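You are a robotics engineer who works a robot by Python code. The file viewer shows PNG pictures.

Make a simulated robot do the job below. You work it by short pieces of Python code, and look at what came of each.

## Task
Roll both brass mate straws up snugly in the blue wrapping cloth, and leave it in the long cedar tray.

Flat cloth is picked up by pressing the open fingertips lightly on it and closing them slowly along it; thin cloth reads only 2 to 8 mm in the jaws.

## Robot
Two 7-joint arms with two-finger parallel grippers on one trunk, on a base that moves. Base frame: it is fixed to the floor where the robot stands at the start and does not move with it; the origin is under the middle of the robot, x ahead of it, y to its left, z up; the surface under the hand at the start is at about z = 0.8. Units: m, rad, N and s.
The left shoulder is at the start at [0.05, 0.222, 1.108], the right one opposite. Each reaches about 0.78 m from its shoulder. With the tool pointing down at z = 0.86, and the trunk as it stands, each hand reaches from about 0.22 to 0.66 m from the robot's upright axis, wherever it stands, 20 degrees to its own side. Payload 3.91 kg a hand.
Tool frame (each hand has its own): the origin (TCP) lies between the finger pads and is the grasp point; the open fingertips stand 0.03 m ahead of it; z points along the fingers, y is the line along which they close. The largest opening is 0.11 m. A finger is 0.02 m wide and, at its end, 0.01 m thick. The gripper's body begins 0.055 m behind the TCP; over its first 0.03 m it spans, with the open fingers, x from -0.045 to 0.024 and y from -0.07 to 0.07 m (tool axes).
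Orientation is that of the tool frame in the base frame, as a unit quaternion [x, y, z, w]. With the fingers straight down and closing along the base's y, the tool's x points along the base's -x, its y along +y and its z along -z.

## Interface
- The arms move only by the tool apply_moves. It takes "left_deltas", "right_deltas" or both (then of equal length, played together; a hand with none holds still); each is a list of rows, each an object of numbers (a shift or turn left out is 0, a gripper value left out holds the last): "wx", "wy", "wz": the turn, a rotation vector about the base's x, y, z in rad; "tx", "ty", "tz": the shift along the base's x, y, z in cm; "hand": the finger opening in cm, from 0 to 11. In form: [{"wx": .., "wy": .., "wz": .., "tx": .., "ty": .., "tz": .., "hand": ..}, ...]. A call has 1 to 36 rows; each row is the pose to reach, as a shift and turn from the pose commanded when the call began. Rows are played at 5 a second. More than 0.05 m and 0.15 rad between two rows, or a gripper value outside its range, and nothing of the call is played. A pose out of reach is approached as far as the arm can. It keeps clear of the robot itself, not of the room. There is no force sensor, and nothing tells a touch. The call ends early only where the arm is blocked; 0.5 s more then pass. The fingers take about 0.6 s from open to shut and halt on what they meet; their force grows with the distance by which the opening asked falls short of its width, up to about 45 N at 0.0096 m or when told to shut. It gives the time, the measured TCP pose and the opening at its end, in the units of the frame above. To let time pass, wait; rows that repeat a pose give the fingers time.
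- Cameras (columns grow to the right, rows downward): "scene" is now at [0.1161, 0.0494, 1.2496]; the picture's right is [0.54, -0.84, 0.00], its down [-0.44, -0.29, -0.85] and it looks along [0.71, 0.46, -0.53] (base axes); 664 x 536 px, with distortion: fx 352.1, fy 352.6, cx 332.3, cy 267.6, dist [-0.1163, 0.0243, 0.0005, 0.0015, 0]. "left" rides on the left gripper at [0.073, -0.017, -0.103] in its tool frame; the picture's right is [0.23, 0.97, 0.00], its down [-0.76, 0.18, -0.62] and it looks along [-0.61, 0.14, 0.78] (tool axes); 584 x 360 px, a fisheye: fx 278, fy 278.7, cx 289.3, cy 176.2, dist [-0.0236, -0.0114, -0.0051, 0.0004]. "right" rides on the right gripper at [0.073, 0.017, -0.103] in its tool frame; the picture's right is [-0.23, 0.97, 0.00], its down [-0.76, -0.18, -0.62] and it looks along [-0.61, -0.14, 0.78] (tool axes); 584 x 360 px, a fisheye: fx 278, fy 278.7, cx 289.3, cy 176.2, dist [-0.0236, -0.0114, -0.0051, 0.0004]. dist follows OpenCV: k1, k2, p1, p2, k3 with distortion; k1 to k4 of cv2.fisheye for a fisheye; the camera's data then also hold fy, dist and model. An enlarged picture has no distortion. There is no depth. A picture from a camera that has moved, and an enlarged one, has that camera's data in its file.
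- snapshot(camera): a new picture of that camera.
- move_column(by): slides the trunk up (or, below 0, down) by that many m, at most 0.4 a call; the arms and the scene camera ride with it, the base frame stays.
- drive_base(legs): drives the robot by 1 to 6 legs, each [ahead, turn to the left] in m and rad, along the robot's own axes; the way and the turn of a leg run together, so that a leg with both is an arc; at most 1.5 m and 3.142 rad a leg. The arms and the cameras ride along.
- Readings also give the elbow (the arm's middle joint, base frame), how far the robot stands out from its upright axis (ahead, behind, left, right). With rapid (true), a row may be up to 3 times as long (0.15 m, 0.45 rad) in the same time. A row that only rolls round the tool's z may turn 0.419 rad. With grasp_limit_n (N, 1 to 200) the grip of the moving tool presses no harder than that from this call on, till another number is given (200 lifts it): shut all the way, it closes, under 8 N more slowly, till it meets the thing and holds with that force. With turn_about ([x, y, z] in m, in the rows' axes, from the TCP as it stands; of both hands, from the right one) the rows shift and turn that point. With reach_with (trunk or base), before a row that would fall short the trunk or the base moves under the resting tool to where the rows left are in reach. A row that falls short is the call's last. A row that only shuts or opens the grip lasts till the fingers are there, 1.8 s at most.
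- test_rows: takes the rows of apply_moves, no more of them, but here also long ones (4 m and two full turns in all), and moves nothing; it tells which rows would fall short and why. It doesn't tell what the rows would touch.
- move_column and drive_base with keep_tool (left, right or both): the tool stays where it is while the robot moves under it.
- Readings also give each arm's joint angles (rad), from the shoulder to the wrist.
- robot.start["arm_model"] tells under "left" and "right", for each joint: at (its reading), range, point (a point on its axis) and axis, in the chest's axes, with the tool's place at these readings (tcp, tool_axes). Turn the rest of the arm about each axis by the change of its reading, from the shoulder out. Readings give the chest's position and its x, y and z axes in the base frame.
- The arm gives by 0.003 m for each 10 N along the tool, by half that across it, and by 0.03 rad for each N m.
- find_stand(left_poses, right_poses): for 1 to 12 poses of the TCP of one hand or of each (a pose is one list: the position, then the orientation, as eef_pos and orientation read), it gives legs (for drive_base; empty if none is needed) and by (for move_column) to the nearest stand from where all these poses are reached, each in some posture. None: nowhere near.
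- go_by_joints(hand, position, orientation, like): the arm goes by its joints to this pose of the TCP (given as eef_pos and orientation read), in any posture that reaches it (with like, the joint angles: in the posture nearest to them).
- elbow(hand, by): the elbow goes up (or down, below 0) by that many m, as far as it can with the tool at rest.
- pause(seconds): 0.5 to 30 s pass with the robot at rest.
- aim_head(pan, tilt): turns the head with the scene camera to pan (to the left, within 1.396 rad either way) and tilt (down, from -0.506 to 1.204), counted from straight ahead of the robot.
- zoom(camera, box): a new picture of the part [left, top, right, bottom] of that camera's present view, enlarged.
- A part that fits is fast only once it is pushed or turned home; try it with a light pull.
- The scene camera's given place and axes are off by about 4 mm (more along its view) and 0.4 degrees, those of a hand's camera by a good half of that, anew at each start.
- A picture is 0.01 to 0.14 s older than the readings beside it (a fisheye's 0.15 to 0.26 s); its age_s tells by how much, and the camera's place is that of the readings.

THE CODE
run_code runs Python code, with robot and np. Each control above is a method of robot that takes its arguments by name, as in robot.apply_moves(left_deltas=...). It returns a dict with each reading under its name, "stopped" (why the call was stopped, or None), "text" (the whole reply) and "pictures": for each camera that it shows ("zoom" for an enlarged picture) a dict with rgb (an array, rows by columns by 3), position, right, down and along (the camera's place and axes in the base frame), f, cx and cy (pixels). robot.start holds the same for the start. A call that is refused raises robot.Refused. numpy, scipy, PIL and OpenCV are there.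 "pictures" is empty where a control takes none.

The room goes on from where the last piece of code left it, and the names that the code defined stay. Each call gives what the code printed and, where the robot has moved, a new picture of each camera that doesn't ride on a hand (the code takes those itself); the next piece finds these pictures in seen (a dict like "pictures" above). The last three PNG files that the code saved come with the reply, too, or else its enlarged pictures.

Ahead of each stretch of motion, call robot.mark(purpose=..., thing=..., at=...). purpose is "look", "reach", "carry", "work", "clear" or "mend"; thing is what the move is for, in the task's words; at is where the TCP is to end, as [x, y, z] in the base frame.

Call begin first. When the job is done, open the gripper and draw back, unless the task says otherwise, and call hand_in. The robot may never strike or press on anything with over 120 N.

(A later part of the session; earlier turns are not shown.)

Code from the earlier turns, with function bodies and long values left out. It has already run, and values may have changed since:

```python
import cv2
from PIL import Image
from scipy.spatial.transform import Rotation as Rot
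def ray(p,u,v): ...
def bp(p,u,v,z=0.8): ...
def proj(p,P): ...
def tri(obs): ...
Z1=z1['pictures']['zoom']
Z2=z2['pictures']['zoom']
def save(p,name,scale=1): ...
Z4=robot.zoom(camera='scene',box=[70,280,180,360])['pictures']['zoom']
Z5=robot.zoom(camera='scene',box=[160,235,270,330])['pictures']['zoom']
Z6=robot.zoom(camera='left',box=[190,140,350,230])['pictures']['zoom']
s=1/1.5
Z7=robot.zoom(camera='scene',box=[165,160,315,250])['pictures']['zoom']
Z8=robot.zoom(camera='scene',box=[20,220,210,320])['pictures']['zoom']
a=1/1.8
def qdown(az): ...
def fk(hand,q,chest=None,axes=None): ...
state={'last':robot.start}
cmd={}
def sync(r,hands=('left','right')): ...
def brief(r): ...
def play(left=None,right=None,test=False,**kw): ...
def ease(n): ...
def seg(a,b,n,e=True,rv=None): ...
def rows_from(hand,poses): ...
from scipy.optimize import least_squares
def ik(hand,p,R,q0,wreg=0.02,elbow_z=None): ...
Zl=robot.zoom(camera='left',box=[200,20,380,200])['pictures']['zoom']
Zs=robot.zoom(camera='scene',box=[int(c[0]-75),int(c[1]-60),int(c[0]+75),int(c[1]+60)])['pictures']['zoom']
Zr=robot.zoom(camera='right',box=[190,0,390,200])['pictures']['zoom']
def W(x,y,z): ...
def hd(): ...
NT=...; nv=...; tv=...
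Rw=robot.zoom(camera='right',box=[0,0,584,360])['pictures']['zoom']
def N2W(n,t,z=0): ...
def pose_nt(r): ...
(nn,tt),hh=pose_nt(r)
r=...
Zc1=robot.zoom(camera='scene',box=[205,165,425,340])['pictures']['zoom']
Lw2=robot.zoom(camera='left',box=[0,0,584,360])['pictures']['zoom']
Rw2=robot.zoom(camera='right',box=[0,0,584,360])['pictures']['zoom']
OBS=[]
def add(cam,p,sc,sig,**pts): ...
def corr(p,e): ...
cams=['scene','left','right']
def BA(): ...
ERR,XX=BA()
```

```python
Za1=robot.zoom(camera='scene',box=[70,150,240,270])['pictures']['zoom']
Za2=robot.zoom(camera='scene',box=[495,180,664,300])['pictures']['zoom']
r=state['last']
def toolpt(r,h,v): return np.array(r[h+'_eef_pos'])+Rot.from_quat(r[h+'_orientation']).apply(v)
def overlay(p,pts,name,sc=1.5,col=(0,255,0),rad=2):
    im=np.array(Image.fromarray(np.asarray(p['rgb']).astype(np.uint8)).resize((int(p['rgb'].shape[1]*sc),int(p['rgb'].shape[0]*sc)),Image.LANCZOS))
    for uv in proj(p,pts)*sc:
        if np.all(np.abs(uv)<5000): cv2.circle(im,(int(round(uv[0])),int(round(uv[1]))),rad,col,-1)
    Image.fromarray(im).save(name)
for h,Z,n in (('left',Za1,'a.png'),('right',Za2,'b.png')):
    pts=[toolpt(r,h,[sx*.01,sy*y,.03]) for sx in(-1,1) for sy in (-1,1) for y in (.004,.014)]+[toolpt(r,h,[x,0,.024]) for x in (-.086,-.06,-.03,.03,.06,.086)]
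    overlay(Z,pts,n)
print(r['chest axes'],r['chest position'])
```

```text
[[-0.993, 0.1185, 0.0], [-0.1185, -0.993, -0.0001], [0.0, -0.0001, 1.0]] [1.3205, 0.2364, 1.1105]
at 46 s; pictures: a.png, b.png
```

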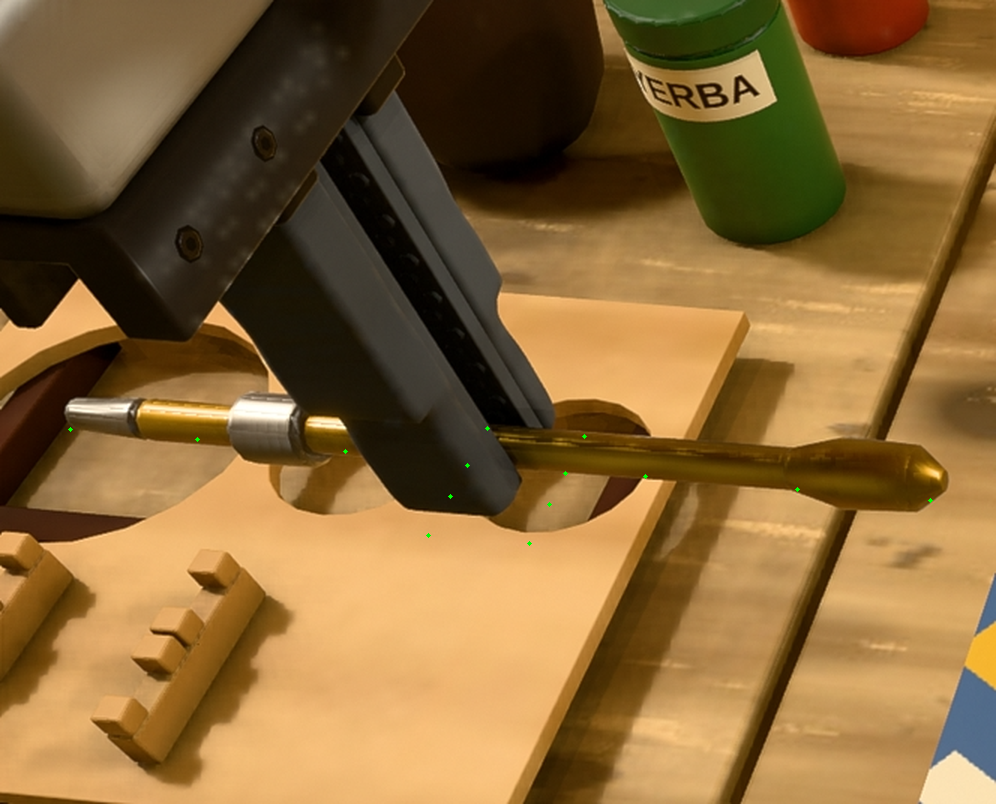

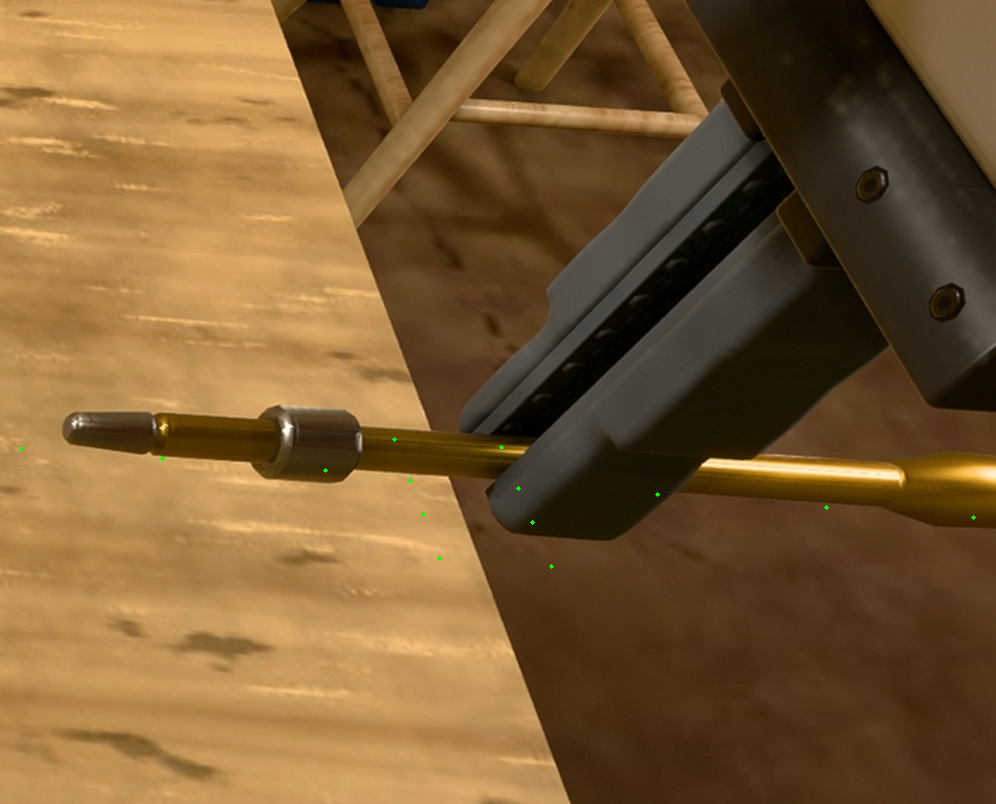

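```python
Zcc=corr(Zc1,ERR['scene'])
CC={k:bp(Zcc,u*s,v*s,.803) for k,(u,v) in dict(c1=(890,163),c2=(890,713),c3=(70,633),c4=(241,114)).items()}
print({k:NT(v) for k,v in CC.items()})
print('L c4',NT(bp(Lw2,300*a,309*a,.802)),'R c2,c1',NT(bp(Rw2,455*a,182*a,.802)),NT(bp(Rw2,812*a,47*a,.802)))
AZ=np.radians(-7.5)   # azimuth of n ; robot faces -n, its right is +t
def RT(xdir,tilt=0.):
    # xdir: +1 tool x to the robot's right (+t), -1 to its left; tilt>0: fingers point away from the robot
    return Rot.from_rotvec(tv*np.radians(tilt))*qdown(AZ+xdir*np.pi/2)
print(RT(1,30).apply([0,0,1])@nv)
tgt=N2W(.806,.3355,.836)
robot.mark(purpose='carry',thing='first brass mate straw',at=list(tgt))
P=seg(cmd['left'],(tgt+[0,0,.04],RT(1),0),9)
r=play(left=P)
L2=robot.zoom(camera='left',box=[0,0,584,360])['pictures']['zoom'];save(L2,'a.png',1.8)
L2f=robot.snapshot(camera='left')['pictures']['left'];save(L2f,'b.png',1.8)
```

```text
{'c1': array([0.739, 0.462]), 'c2': array([0.961, 0.461]), 'c3': array([0.962, 0.22 ]), 'c4': array([0.741, 0.22 ])}
L c4 [0.742 0.223] R c2,c1 [0.961 0.46 ] [0.743 0.46 ]
-0.5
left [0.8419 0.2273 0.8746] err mm [-1.  -0.1 -1.4] rot [ 0.001 -0.002 -0.001] open 0.0063 q [1.436, 0.389, -1.534, 1.511, -1.693, 1.548, -0.461]
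right [1.0202 0.493  0.9788] err mm [0.1 0.1 0. ] rot [0. 0. 0.] open 0.0063 q [1.656, 1.082, -1.435, 2.262, -1.403, 1.71, -0.377]
t 48.5 stopped None base [1.3216, 0.2343, 3.025] chest [1.3205, 0.2365, 1.1105]
at 48 s; pictures: scene, a.png, b.png
```

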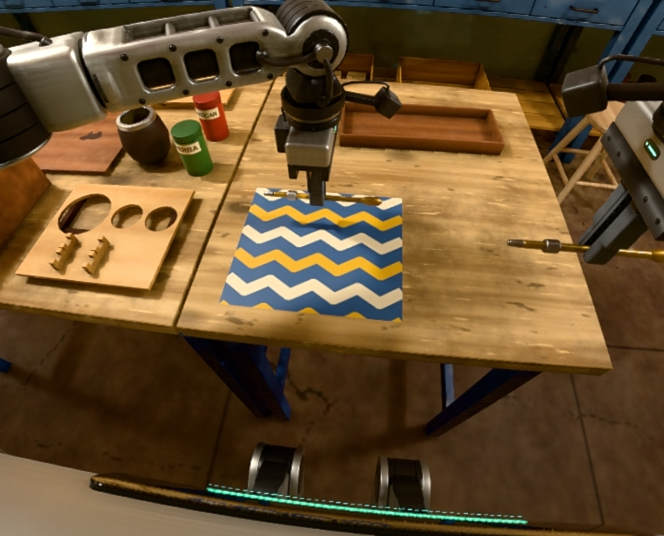

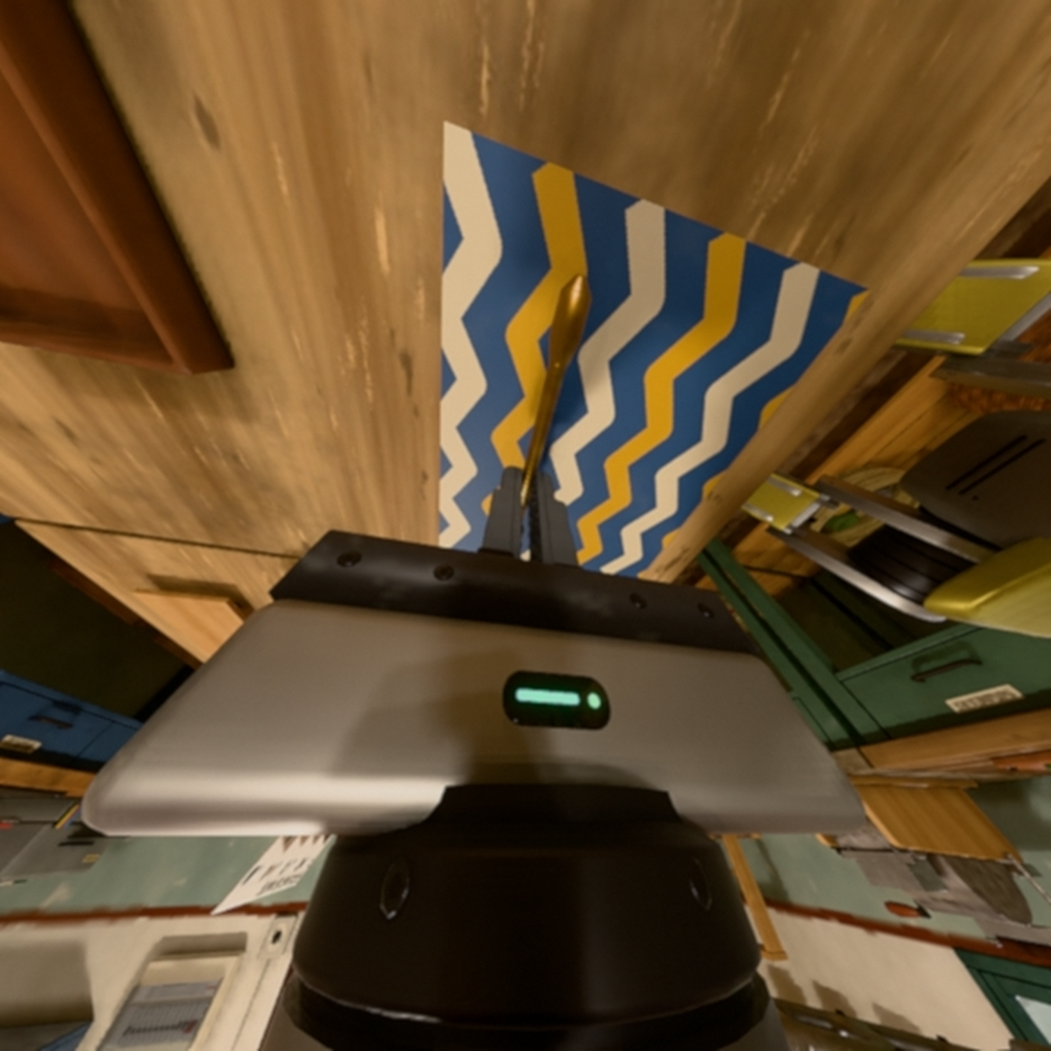

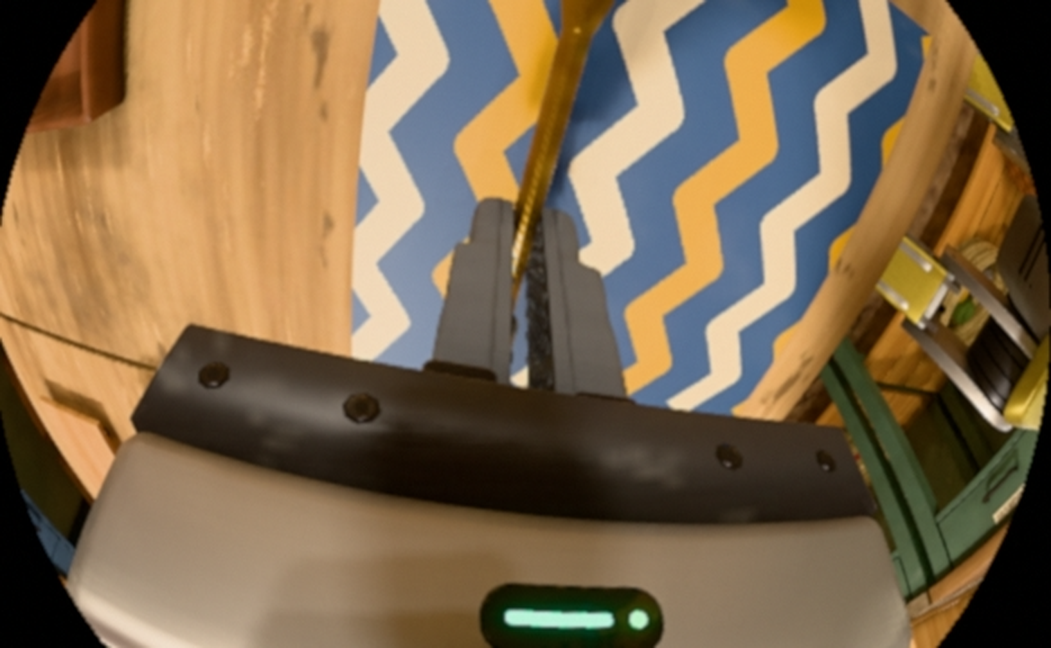

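```python
for nm,o in dict(c1=[(L2,444*a,121*a),(Rw2,812*a,47*a)],c2=[(L2,869*a,290*a),(Rw2,455*a,182*a)],c1s=[(L2,444*a,121*a),(Zcc,890*s,163*s)],c2s=[(L2,869*a,290*a),(Zcc,890*s,713*s)]).items():
    X,e=tri(o);print(nm,NT(X),X[2],e)
for z in (.801,.804): print(z,NT(bp(L2,444*a,121*a,z)),NT(bp(L2,869*a,290*a,z)),NT(bp(L2,438*a,540*a,z)))
tgt=N2W(.806,.3355,.8355)
P=[(tgt+[0,0,h],RT(1),0) for h in (.025,.012,.004,.0,.0)]
r=play(left=P)
L3=robot.zoom(camera='left',box=[0,0,584,360])['pictures']['zoom']
Zp=robot.zoom(camera='scene',box=[245,165,415,260])['pictures']['zoom'];save(Zp,'a.png',1.5)
L3z=robot.zoom(camera='left',box=[220,20,380,180])['pictures']['zoom'];save(L3z,'b.png',1.5)
```

```text
c1 [0.745 0.462] 0.8074436983059926 [0.0015983663381025886, 0.0015983663381023247]
c2 [0.959 0.463] 0.8051662843222986 [0.0024384178798714067, 0.002438417879871326]
c1s [0.745 0.462] 0.8087782909651265 [0.0009708811982897193, 0.0009708811982896654]
c2s [0.96  0.463] 0.8020759983717737 [0.0018505130130971321, 0.0018505130130971423]
0.801 [0.742 0.465] [0.961 0.466] [0.742 0.234]
0.804 [0.743 0.464] [0.958 0.465] [0.743 0.237]
left [0.8426 0.2278 0.8346] err mm [-0.3  0.4 -0.9] rot [ 0.003 -0.    -0.001] open 0.0063 q [1.37, 0.377, -1.573, 1.48, -1.752, 1.475, -0.471]
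right [1.0202 0.4931 0.9788] err mm [0.1 0.2 0. ] rot [ 0.     0.    -0.001] open 0.0063 q [1.656, 1.082, -1.435, 2.262, -1.403, 1.71, -0.377]
t 49.6 stopped None base [1.3216, 0.2343, 3.025] chest [1.3205, 0.2365, 1.1105]
at 50 s; pictures: scene, a.png, b.png
```

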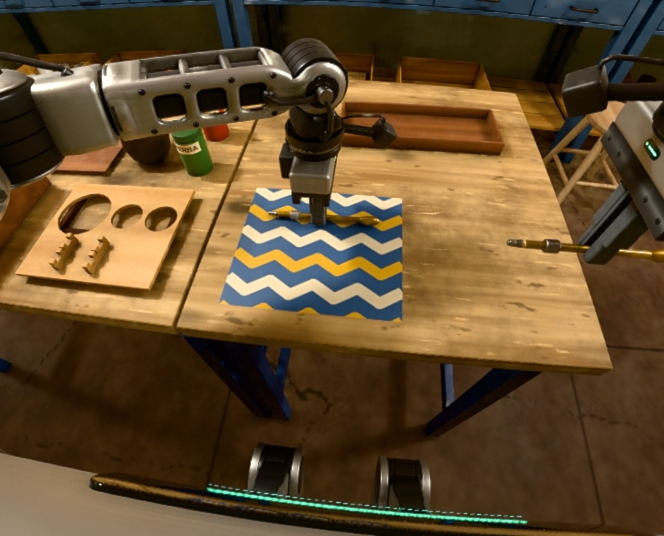

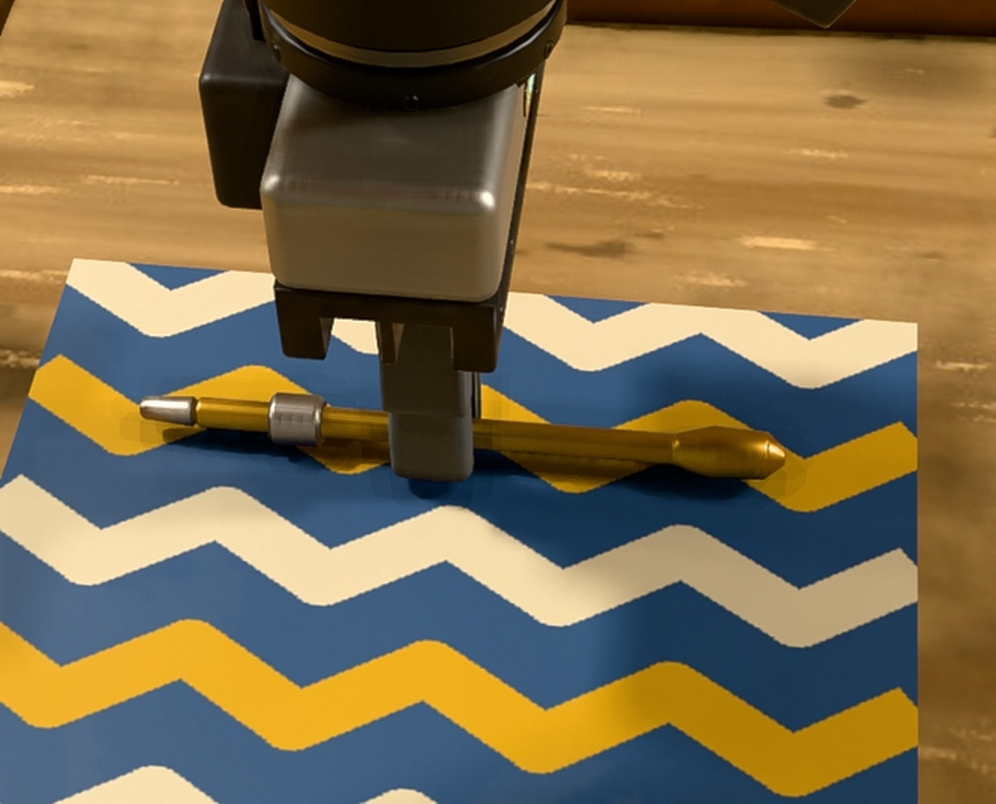

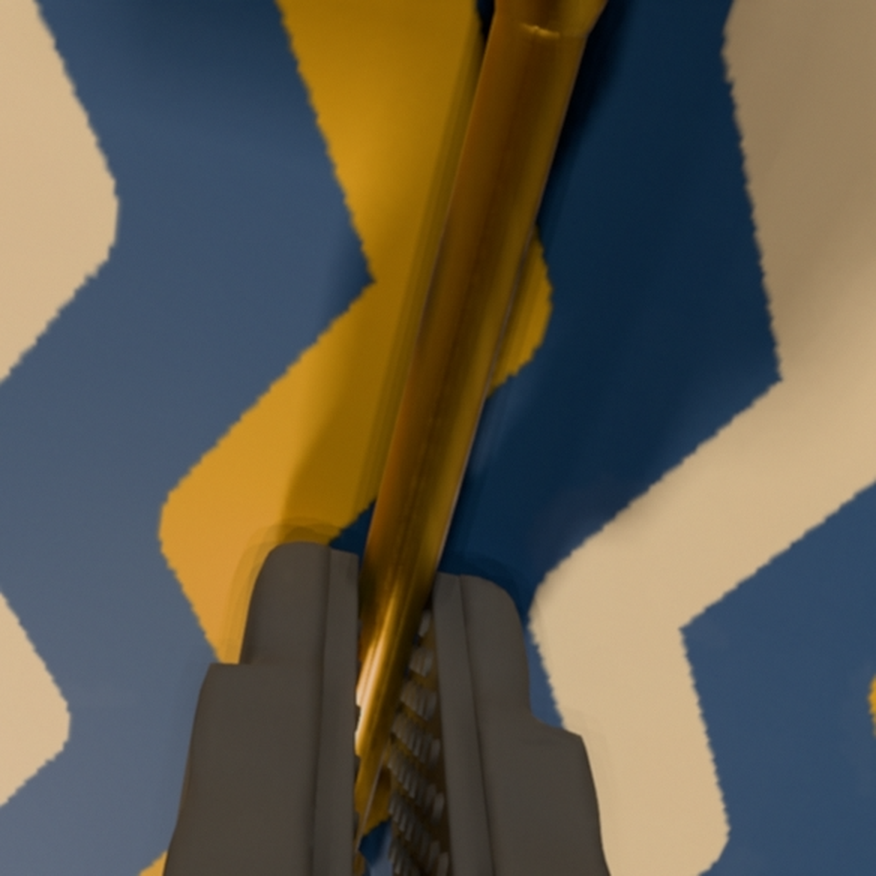

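```python
def tochest(p,R,r=None):
    r=r or state['last'];A=np.array(r['chest axes']).T;u_,_,vt=np.linalg.svd(A);A=u_@vt
    return A.T@(np.array(p)-r['chest position']),Rot.from_matrix(A.T)*R
def tipto(n,t,z,R):
    # TCP for the fingertip middle at (n,t,z)
    return N2W(n,t,z)-R.apply([0,0,.03])
qn=np.array([1.4,.5,-1.55,1.5,-1.7,1.5,0.])
for h,xd,t0,j7 in (('left',-1,.242,2.5),('right',-1,.442,-.4),('left',1,.242,-.4),('right',1,.442,2.5)):
    print(h,xd)
    for n,tilt in ((.76,0),(.85,0),(.85,30),(.94,0),(.72,0),(.72,-25)):
        R=RT(xd,tilt);q0=qn.copy();q0[6]=j7
        q,e1,e2,el=ik(h,*tochest(tipto(n,t0,.803,R),R),q0)
        print('  ',n,tilt,np.round(q,2),round(e1,4),round(e2,3),np.round(el,2))
# camera housing extent
r=state['last'];Sx=corr(seen['scene'],ERR['scene'])
print(proj(Sx,[toolpt(r,'left',v) for v in ([.073,-.017,-.103],[.10,-.02,-.12],[.11,-.02,-.12],[.12,-.02,-.12])]))
```

```text
left -1
   0.76 0 [ 1.38  0.53 -1.56  1.35 -1.72  1.45  2.38] 0.0 0.0 [ 0.31  0.36 -0.05]
   0.85 0 [ 1.35  0.72 -1.58  1.8  -1.77  1.46  2.65] 0.0 0.0 [ 0.28  0.4  -0.05]
   0.85 30 [ 1.19  0.87 -1.6   2.2  -2.48  1.37  3.  ] 0.0 0.0 [ 0.24  0.44 -0.08]
   0.94 0 [ 1.31  0.86 -1.6   2.17 -1.84  1.48  2.89] 0.0 0.0 [ 0.25  0.43 -0.06]
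   0.72 0 [ 1.39  0.41 -1.55  1.09 -1.7   1.45  2.24] 0.0 0.0 [ 0.33  0.32 -0.05]
   0.72 -25 [ 1.39 -0.04 -1.49  0.14 -1.61  1.76  1.74] 0.0157 0.073 [ 0.34  0.19 -0.05]
right -1
   0.76 0 [ 1.39  0.22 -1.57  1.18 -1.72  1.46 -0.59] 0.0 0.0 [ 0.34 -0.27 -0.05]
   0.85 0 [ 1.36  0.37 -1.6   1.64 -1.77  1.49 -0.27] 0.0 0.0 [ 0.33 -0.31 -0.06]
   0.85 30 [ 1.28  0.42 -1.69  2.02 -2.44  1.53  0.11] 0.0 0.0 [ 0.32 -0.33 -0.08]
   0.94 0 [ 1.32  0.43 -1.62  1.99 -1.84  1.53  0.02] 0.0 0.0 [ 0.32 -0.33 -0.07]
   0.72 0 [ 1.4   0.1  -1.56  0.89 -1.7   1.46 -0.76] 0.0 0.0 [ 0.34 -0.23 -0.05]
   0.72 -25 [ 1.39 -0.22 -1.48  0.14 -1.57  1.7  -1.19] 0.0262 0.124 [ 0.33 -0.14 -0.05]
left 1
   0.76 0 [ 1.38  0.53 -1.57  1.35 -1.71  1.45 -0.76] 0.0 0.0 [ 0.31  0.36 -0.05]
   0.85 0 [ 1.36  0.72 -1.59  1.8  -1.76  1.45 -0.49] 0.0 0.0 [ 0.28  0.4  -0.05]
   0.85 30 [ 1.24  0.87 -1.65  2.2  -2.47  1.35 -0.11] 0.0 0.0 [ 0.25  0.44 -0.07]
   0.94 0 [ 1.32  0.86 -1.62  2.17 -1.84  1.47 -0.25] 0.0 0.0 [ 0.25  0.43 -0.05]
   0.72 0 [ 1.39  0.41 -1.55  1.09 -1.69  1.45 -0.9 ] 0.0 0.0 [ 0.33  0.32 -0.05]
   0.72 -25 [ 1.39 -0.04 -1.49  0.14 -1.61  1.76 -1.4 ] 0.0157 0.073 [ 0.34  0.19 -0.05]
right 1
   0.76 0 [ 1.38  0.22 -1.56  1.18 -1.73  1.47  2.55] 0.0 0.0 [ 0.34 -0.27 -0.06]
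   0.85 0 [ 1.35  0.37 -1.58  1.64 -1.78  1.5   2.87] 0.0 0.0 [ 0.33 -0.31 -0.06]
   0.85 30 [ 0.95  0.41 -1.36  2.02 -2.63  1.7   3.  ] 0.0 0.0 [ 0.28 -0.32 -0.16]
   0.94 0 [ 0.91  0.36 -1.19  1.99 -2.11  1.89  3.  ] 0.0 0.0 [ 0.28 -0.31 -0.17]
   0.72 0 [ 1.39  0.1  -1.55  0.89 -1.71  1.46  2.38] 0.0 0.0 [ 0.34 -0.23 -0.05]
   0.72 -25 [ 1.39 -0.22 -1.48  0.14 -1.57  1.7   1.95] 0.0263 0.124 [ 0.33 -0.14 -0.05]
[[377.2932 145.6281]
 [400.8838 134.4103]
 [409.0827 135.0984]
 [417.281  135.8038]]
at 50 s; pictures: none, as the robot has not moved
```

```python
robot.mark(purpose='clear',thing='first brass mate straw',at=list(N2W(.79,.105,.92)))
p0=cmd['left'][0]
PL=[(p0,RT(1),g_) for g_ in (0.9,1.3,1.8)]+[(p0+[0,0,.008],RT(1),2.0),(p0+[0,0,.025],RT(1),2.3)]
r=play(left=PL)
tgt=N2W(.8265,.341,.834)
robot.mark(purpose='carry',thing='second brass mate straw',at=list(tgt))
PL=seg(cmd['left'],(N2W(.79,.10,.92),RT(1),3.3),8);PL+=[PL[-1]]*2
PR=seg(cmd['right'],(tgt+[0,0,.025],RT(-1),0),10)
print([round(float((b_[0]-a_[0])@tv),3) for a_,b_ in zip(PL,PR)])
r=play(left=PL,right=PR)
Zp=robot.zoom(camera='scene',box=[245,165,415,260])['pictures']['zoom'];save(Zp,'a.png',1.5)
R3z=robot.zoom(camera='right',box=[190,0,390,200])['pictures']['zoom'];save(R3z,'b.png',1.5)
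```

```text
left [0.8446 0.2264 0.8601] err mm [ 1.7 -1.  -0.4] rot [0.004 0.001 0.001] open 0.0233 q [1.41, 0.389, -1.548, 1.51, -1.717, 1.52, -0.461]
right [1.0202 0.4931 0.9787] err mm [ 0.1  0.2 -0.1] rot [0. 0. 0.] open 0.0063 q [1.656, 1.082, -1.435, 2.262, -1.403, 1.71, -0.377]
t 51.1 stopped None base [1.3216, 0.2343, 3.025] chest [1.3205, 0.2365, 1.1105]
[0.288, 0.291, 0.295, 0.298, 0.3, 0.299, 0.294, 0.284, 0.259, 0.241]
left [ 0.7965 -0.0039  0.9176] err mm [ 0.2  0.1 -2.4] rot [ 0.004  0.001 -0.001] open 0.0326 q [1.492, 0.93, -1.473, 1.536, -1.618, 1.599, -0.983]
right [0.8642 0.2294 0.8584] err mm [ 0.3 -0.8 -0.6] rot [ 0.005 -0.003  0.005] open 0.0063 q [1.431, 0.01, -1.6, 1.262, -1.696, 1.504, -0.305]
t 53.6 stopped None base [1.3216, 0.2343, 3.025] chest [1.3203, 0.2363, 1.1138]
at 54 s; pictures: scene, a.png, b.png
```

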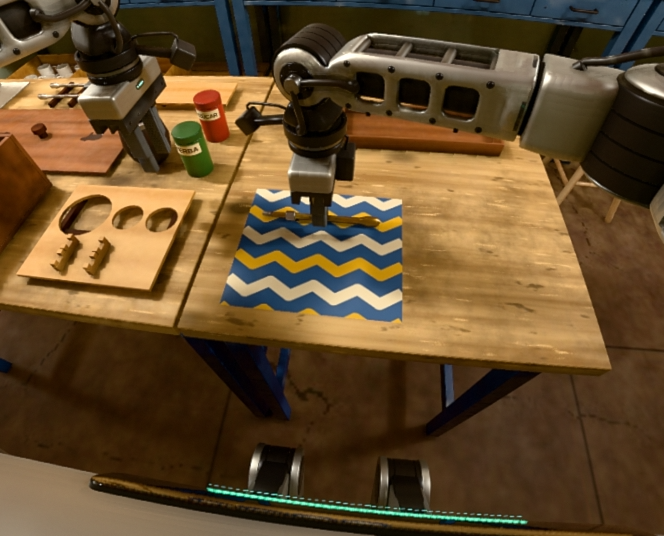

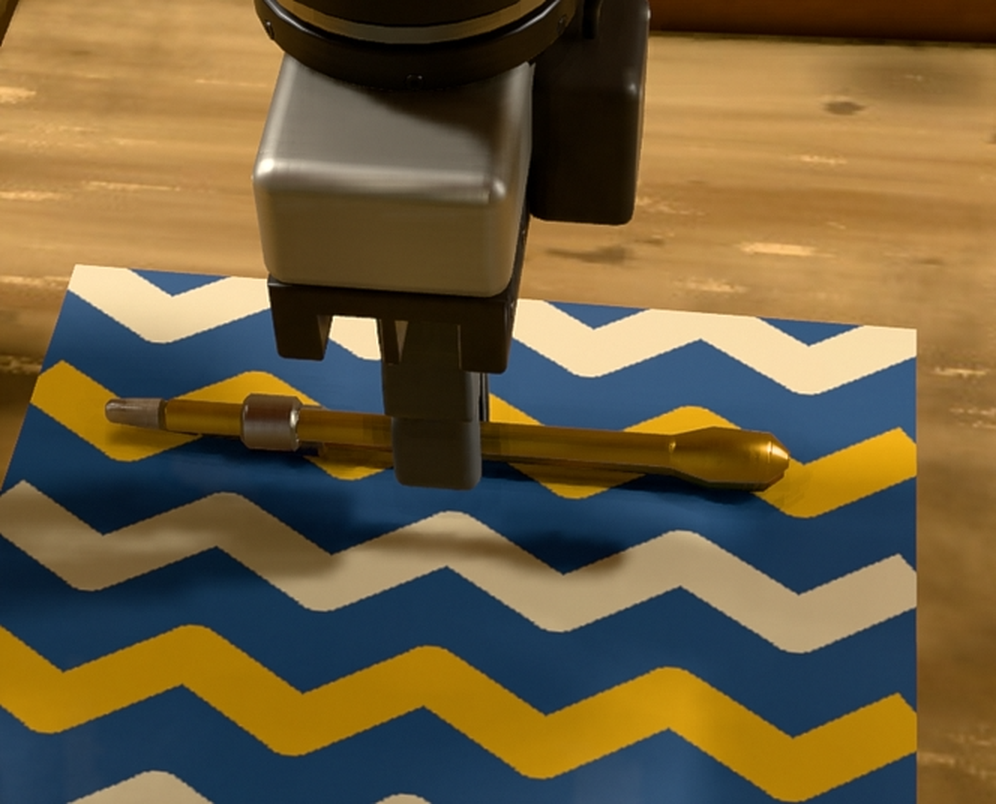

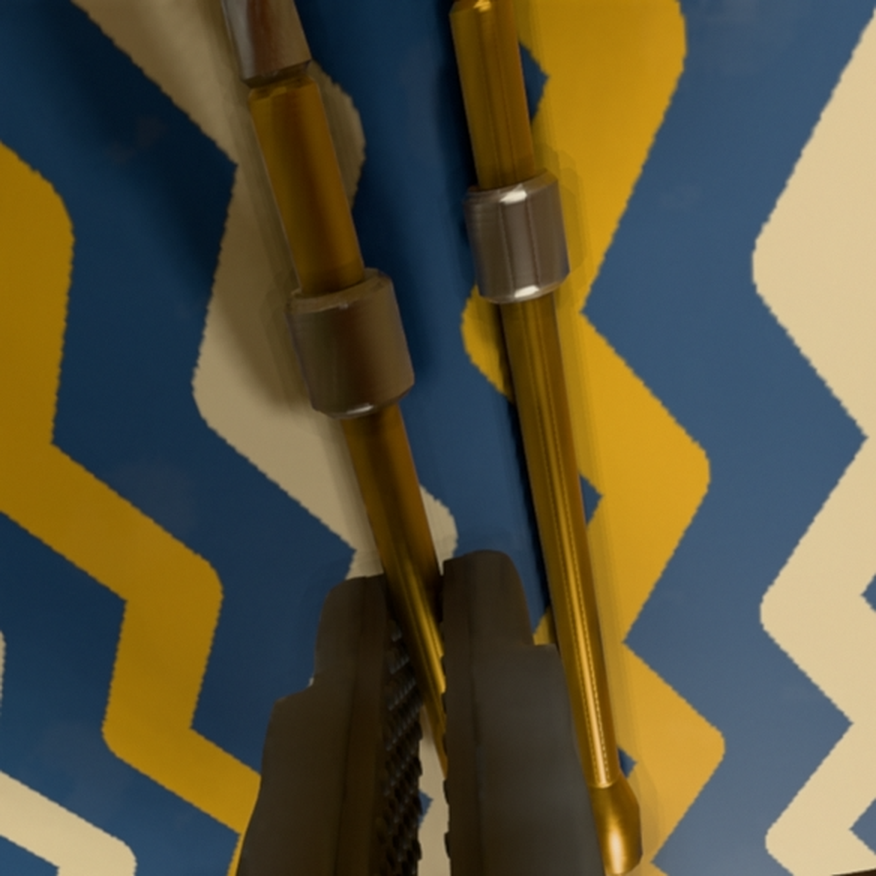

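```python
r=state['last'];zh=r['right_eef_pos'][2]-.024
print('s1',NT(bp(R3z,518*s,238*s,.809)),NT(bp(R3z,605*s,785*s,.809)),'held',NT(bp(R3z,351*s,345*s,zh)),NT(bp(R3z,283*s,85*s,zh)),NT(bp(R3z,412*s,570*s,zh)),'tcp',NT(r['right_eef_pos']))
tgt=N2W(.8255,.3415,.8335)
P=[(tgt+[0,0,h],RT(-1),0) for h in (.014,.005,.0,.0)]
r=play(right=P)
Zp=robot.zoom(camera='scene',box=[245,165,415,260])['pictures']['zoom'];save(Zp,'a.png',1.5)
R4z=robot.zoom(camera='right',box=[190,0,390,200])['pictures']['zoom'];save(R4z,'b.png',1.5)
```

```text
s1 [0.803 0.294] [0.803 0.395] held [0.826 0.297] [0.826 0.27 ] [0.826 0.328] tcp [0.827 0.34 ]
left [ 0.7965 -0.0038  0.9175] err mm [ 0.2  0.2 -2.5] rot [ 0.004  0.001 -0.001] open 0.0326 q [1.492, 0.93, -1.473, 1.536, -1.618, 1.599, -0.981]
right [0.8631 0.2292 0.8336] err mm [ 0.1 -1.6  0.1] rot [0.004 0.001 0.004] open 0.0063 q [1.393, 0.002, -1.628, 1.232, -1.724, 1.463, -0.318]
t 54.6 stopped None base [1.3216, 0.2343, 3.025] chest [1.3203, 0.2363, 1.1138]
at 55 s; pictures: scene, a.png, b.png
```

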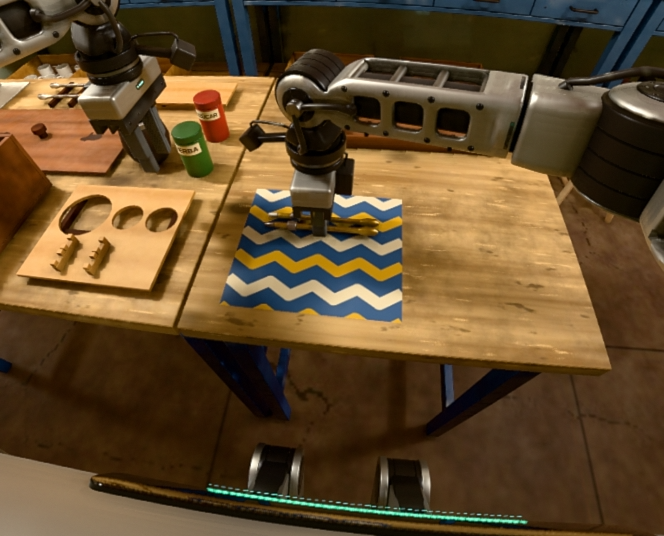

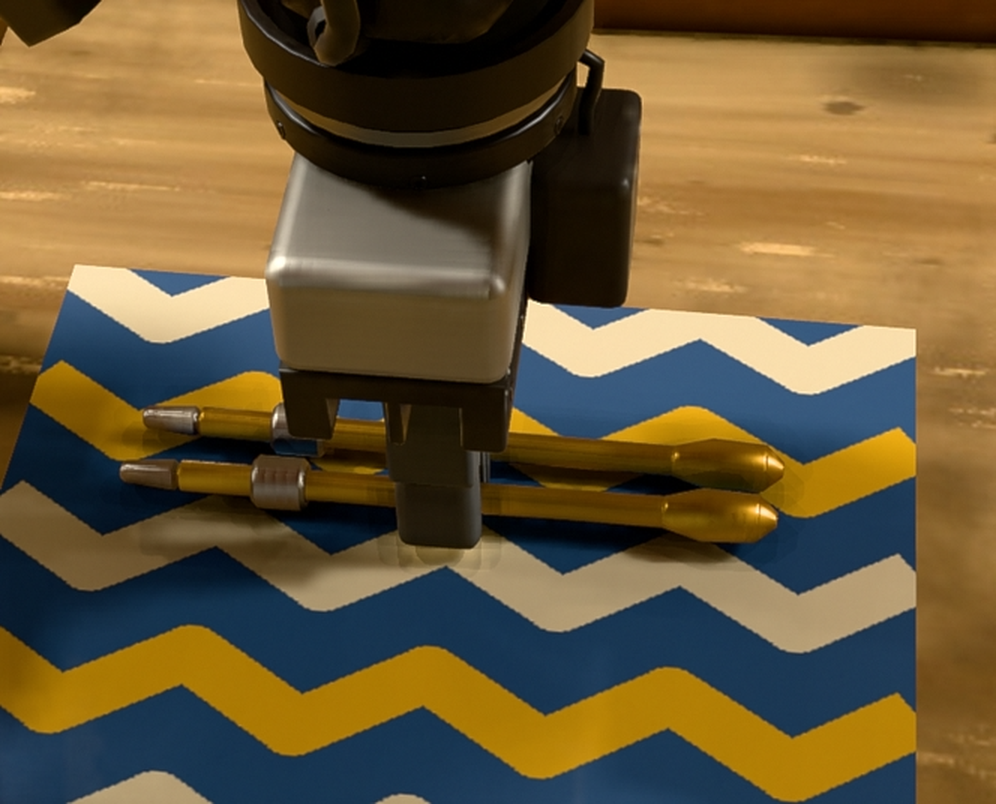

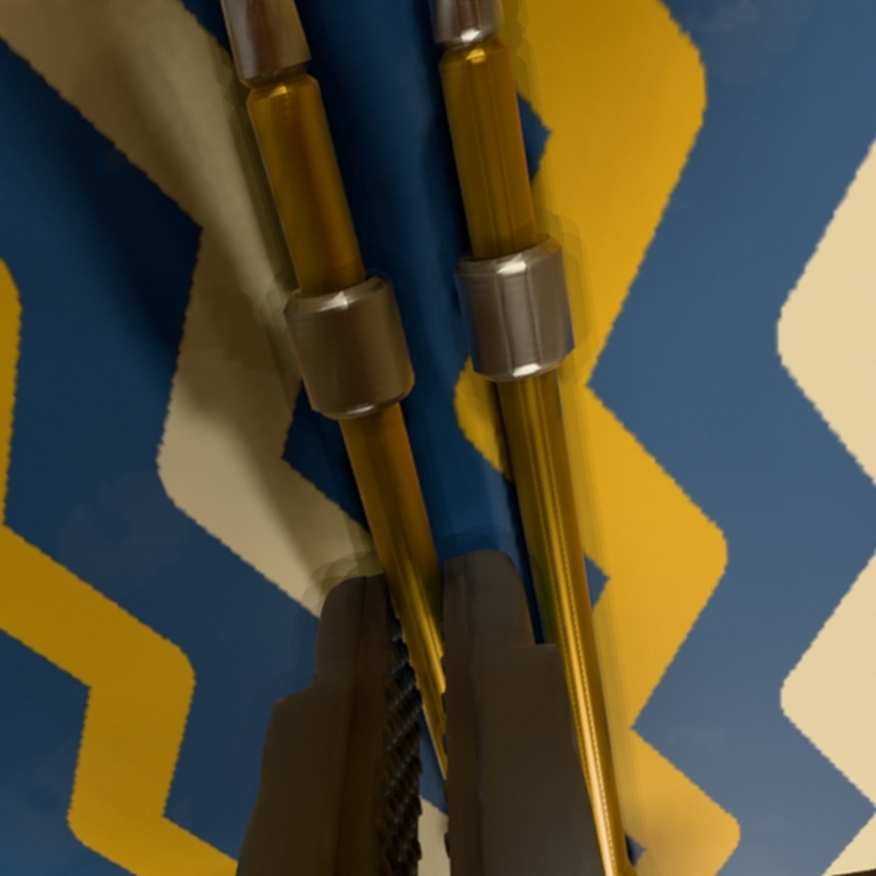

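```python
for (u1,v1),(u2,v2) in [((583,313),(592,386)),((548,78),(551,132)),((236,162),(202,228)),((624,643),(633,729))]:
    X,e=tri([(R3z,u1*s,v1*s),(R4z,u2*s,v2*s)]);print(NT(X),round(X[2],4),e[0])
robot.mark(purpose='clear',thing='second brass mate straw',at=list(cmd['right'][0]+[0,0,.03]))
p0=cmd['right'][0]
PR=[(p0,RT(-1),0.9),(p0+nv*.0005,RT(-1),1.25),(p0+nv*.0005+[0,0,.004],RT(-1),1.25),(p0+nv*.0005+[0,0,.016],RT(-1),1.25),(p0+[0,0,.032],RT(-1),1.25)]
r=play(right=PR)
Zp=robot.zoom(camera='scene',box=[245,165,415,260])['pictures']['zoom'];save(Zp,'a.png',1.5)
gL=N2W(.7625,.232,.8325);gR=N2W(.7625,.453,.8325)
PL=seg(cmd['left'],(gL+[0,0,.02],RT(1),3.3),7);PR=seg(cmd['right'],(gR+[0,0,.02],RT(-1),3.3),7)
print([round(float((b_[0]-a_[0])@tv),3) for a_,b_ in zip(PL,PR)])
play(left=PL+[(gL,RT(1),3.3)],right=PR+[(gR,RT(-1),3.3)],test=True)
```

```text
[0.799 0.299] 0.8365 0.0005568012473957185
[0.803 0.272] 0.8779 0.0006197207521154538
[0.831 0.275] 0.8453 0.0010300367503393965
[0.797 0.36 ] 0.8124 0.0006462885255714902
left [ 0.7965 -0.0039  0.9175] err mm [ 0.2  0.1 -2.5] rot [ 0.004  0.001 -0.001] open 0.0326 q [1.492, 0.93, -1.473, 1.536, -1.618, 1.599, -0.981]
right [0.8632 0.2301 0.8652] err mm [ 0.2 -0.7 -0.3] rot [ 0.006  0.002 -0.004] open 0.0121 q [1.445, 0.012, -1.593, 1.264, -1.688, 1.515, -0.3]
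t 56.1 stopped None base [1.3216, 0.2343, 3.025] chest [1.3203, 0.2362, 1.1138]
[0.239, 0.237, 0.233, 0.229, 0.226, 0.223, 0.221]
every row is in reach
at 56 s; pictures: scene, a.png
```

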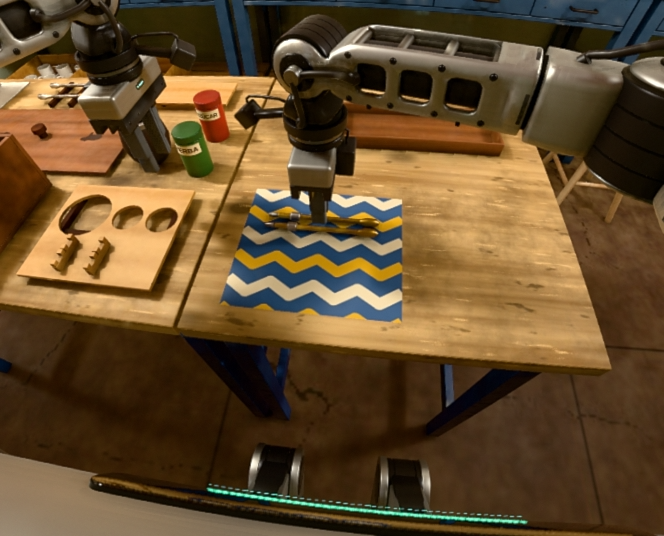

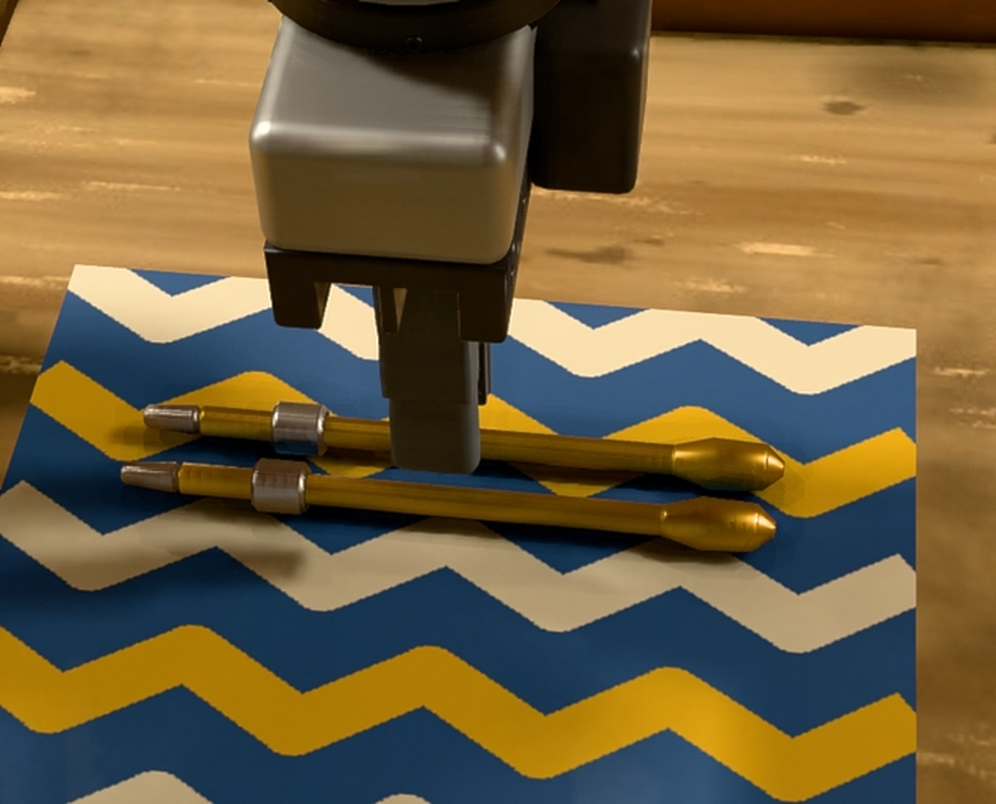

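```python
robot.mark(purpose='reach',thing='far edge of the blue wrapping cloth',at=list(gR))
PL=seg(cmd['left'],(gL+[0,0,.026]-tv*.002,RT(1),3.3),7);PR=seg(cmd['right'],(gR+[0,0,.026]+tv*.002,RT(-1),3.3),7)
PL+=[(gL+[0,0,.012],RT(1),3.3)]*2;PR+=[(gR+[0,0,.012],RT(-1),3.3)]*2
r=play(left=PL,right=PR)
def handviews(box=[200,50,380,220],sc=1.3):
    Lz=robot.zoom(camera='left',box=box)['pictures']['zoom'];Rz=robot.zoom(camera='right',box=box)['pictures']['zoom']
    save(np.concatenate([Lz['rgb'],Rz['rgb']],1),'b.png',sc);return Lz,Rz
Lz1,Rz1=handviews()
Zp=robot.zoom(camera='scene',box=[215,80,445,260])['pictures']['zoom'];save(Zp,'a.png',1.5)
```

```text
left [0.7854 0.1311 0.8432] err mm [-0.9  0.6 -1.3] rot [ 0.003 -0.     0.001] open 0.0326 q [1.393, 0.562, -1.553, 1.377, -1.703, 1.464, -0.764]
right [0.816  0.3506 0.8458] err mm [0.9 1.  1.3] rot [ 0.002  0.001 -0.004] open 0.0331 q [1.424, 0.258, -1.597, 1.232, -1.684, 1.466, -0.576]
t 58.5 stopped None base [1.3216, 0.2343, 3.025] chest [1.3219, 0.2354, 1.1113]
at 59 s; pictures: scene, b.png, a.png
```

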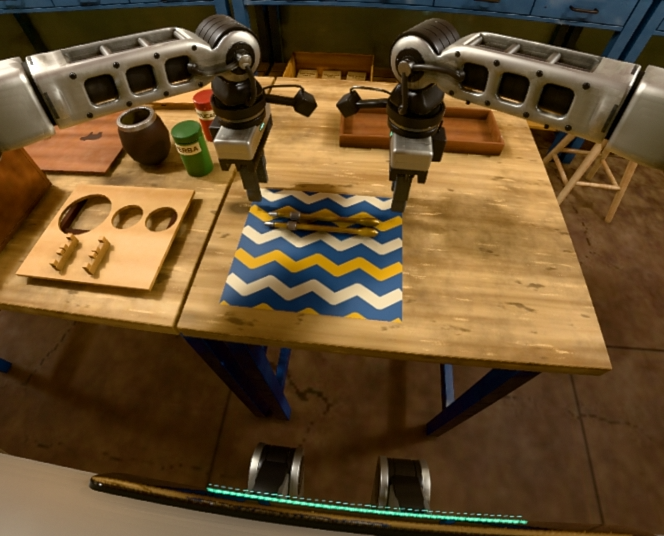

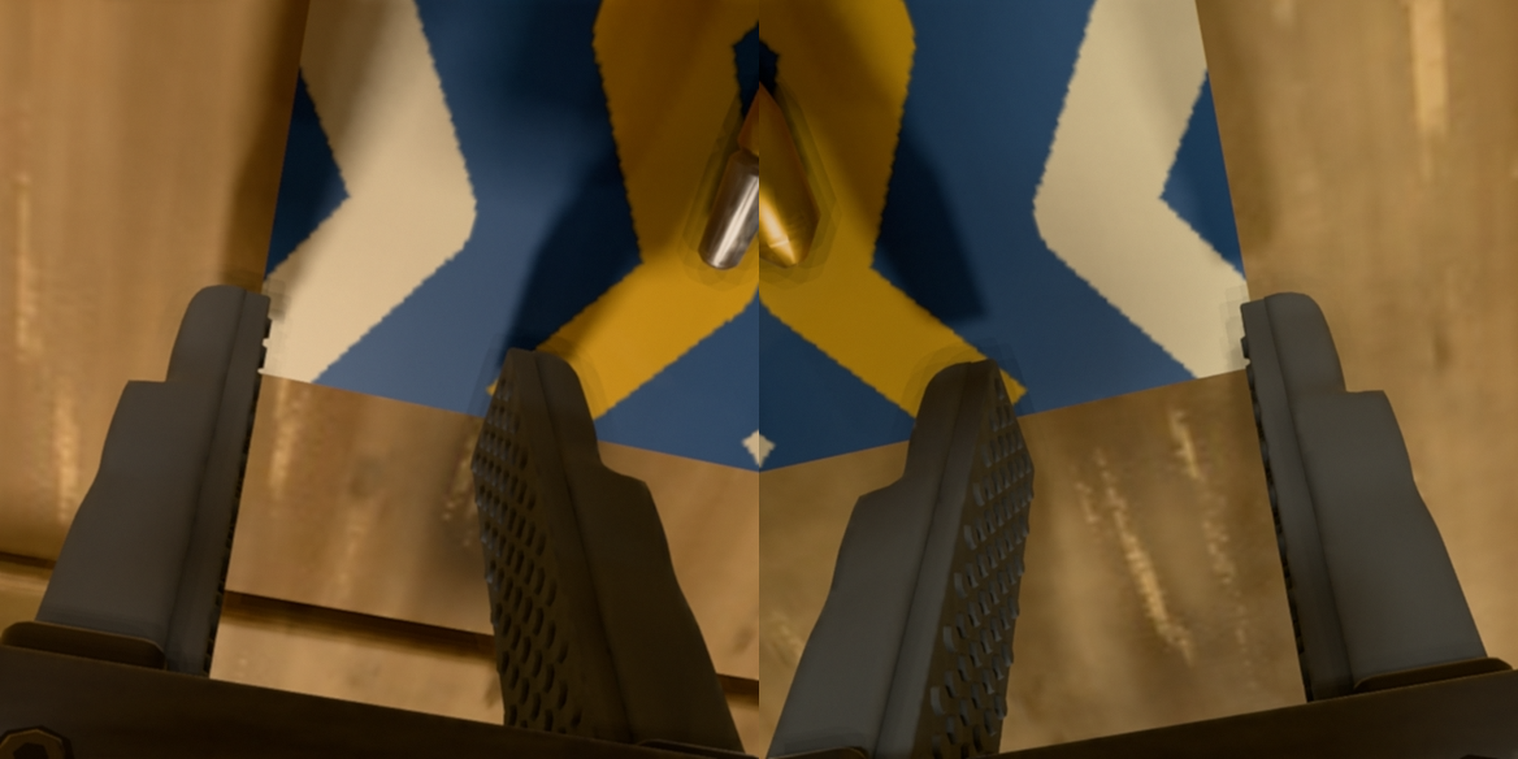

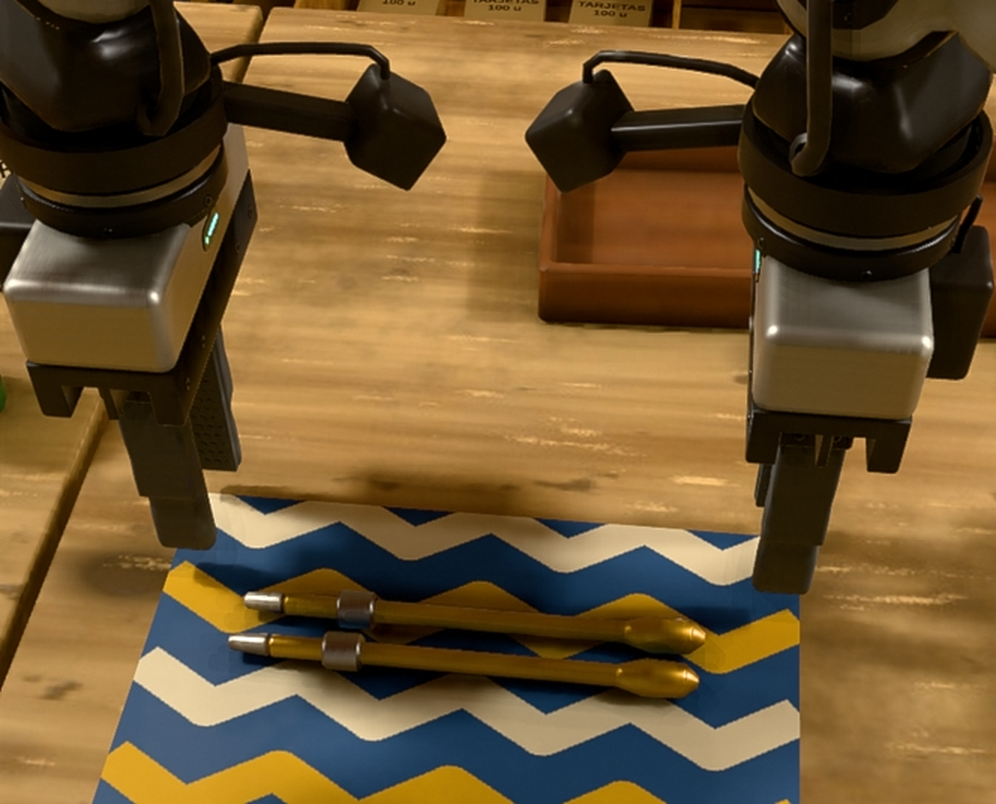

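```python
gL=N2W(.7675,.2345,.8305);gR=N2W(.7665,.4495,.8300)
PL=[(gL+[0,0,h],RT(1),3.3) for h in (.007,.003,0,0,0)];PR=[(gR+[0,0,h],RT(-1),3.3) for h in (.007,.003,0,0,0)]
r=play(left=PL,right=PR)
print(NT(r['left_eef_pos']),NT(r['right_eef_pos']))
Lz2,Rz2=handviews()
Zp=robot.zoom(camera='scene',box=[235,160,425,260])['pictures']['zoom'];save(Zp,'a.png',1.5)
```

```text
left [0.7919 0.1318 0.8312] err mm [ 0.4 -0.5  0.7] rot [ 0.003 -0.     0.001] open 0.0326 q [1.37, 0.567, -1.562, 1.393, -1.719, 1.442, -0.749]
right [0.8197 0.3447 0.8317] err mm [ 1.1 -0.9  1.7] rot [ 0.002  0.001 -0.004] open 0.0331 q [1.4, 0.25, -1.611, 1.232, -1.703, 1.44, -0.562]
t 59.6 stopped None base [1.3216, 0.2343, 3.025] chest [1.3221, 0.2354, 1.1114]
[0.768 0.234] [0.768 0.449]
at 60 s; pictures: scene, b.png, a.png
```

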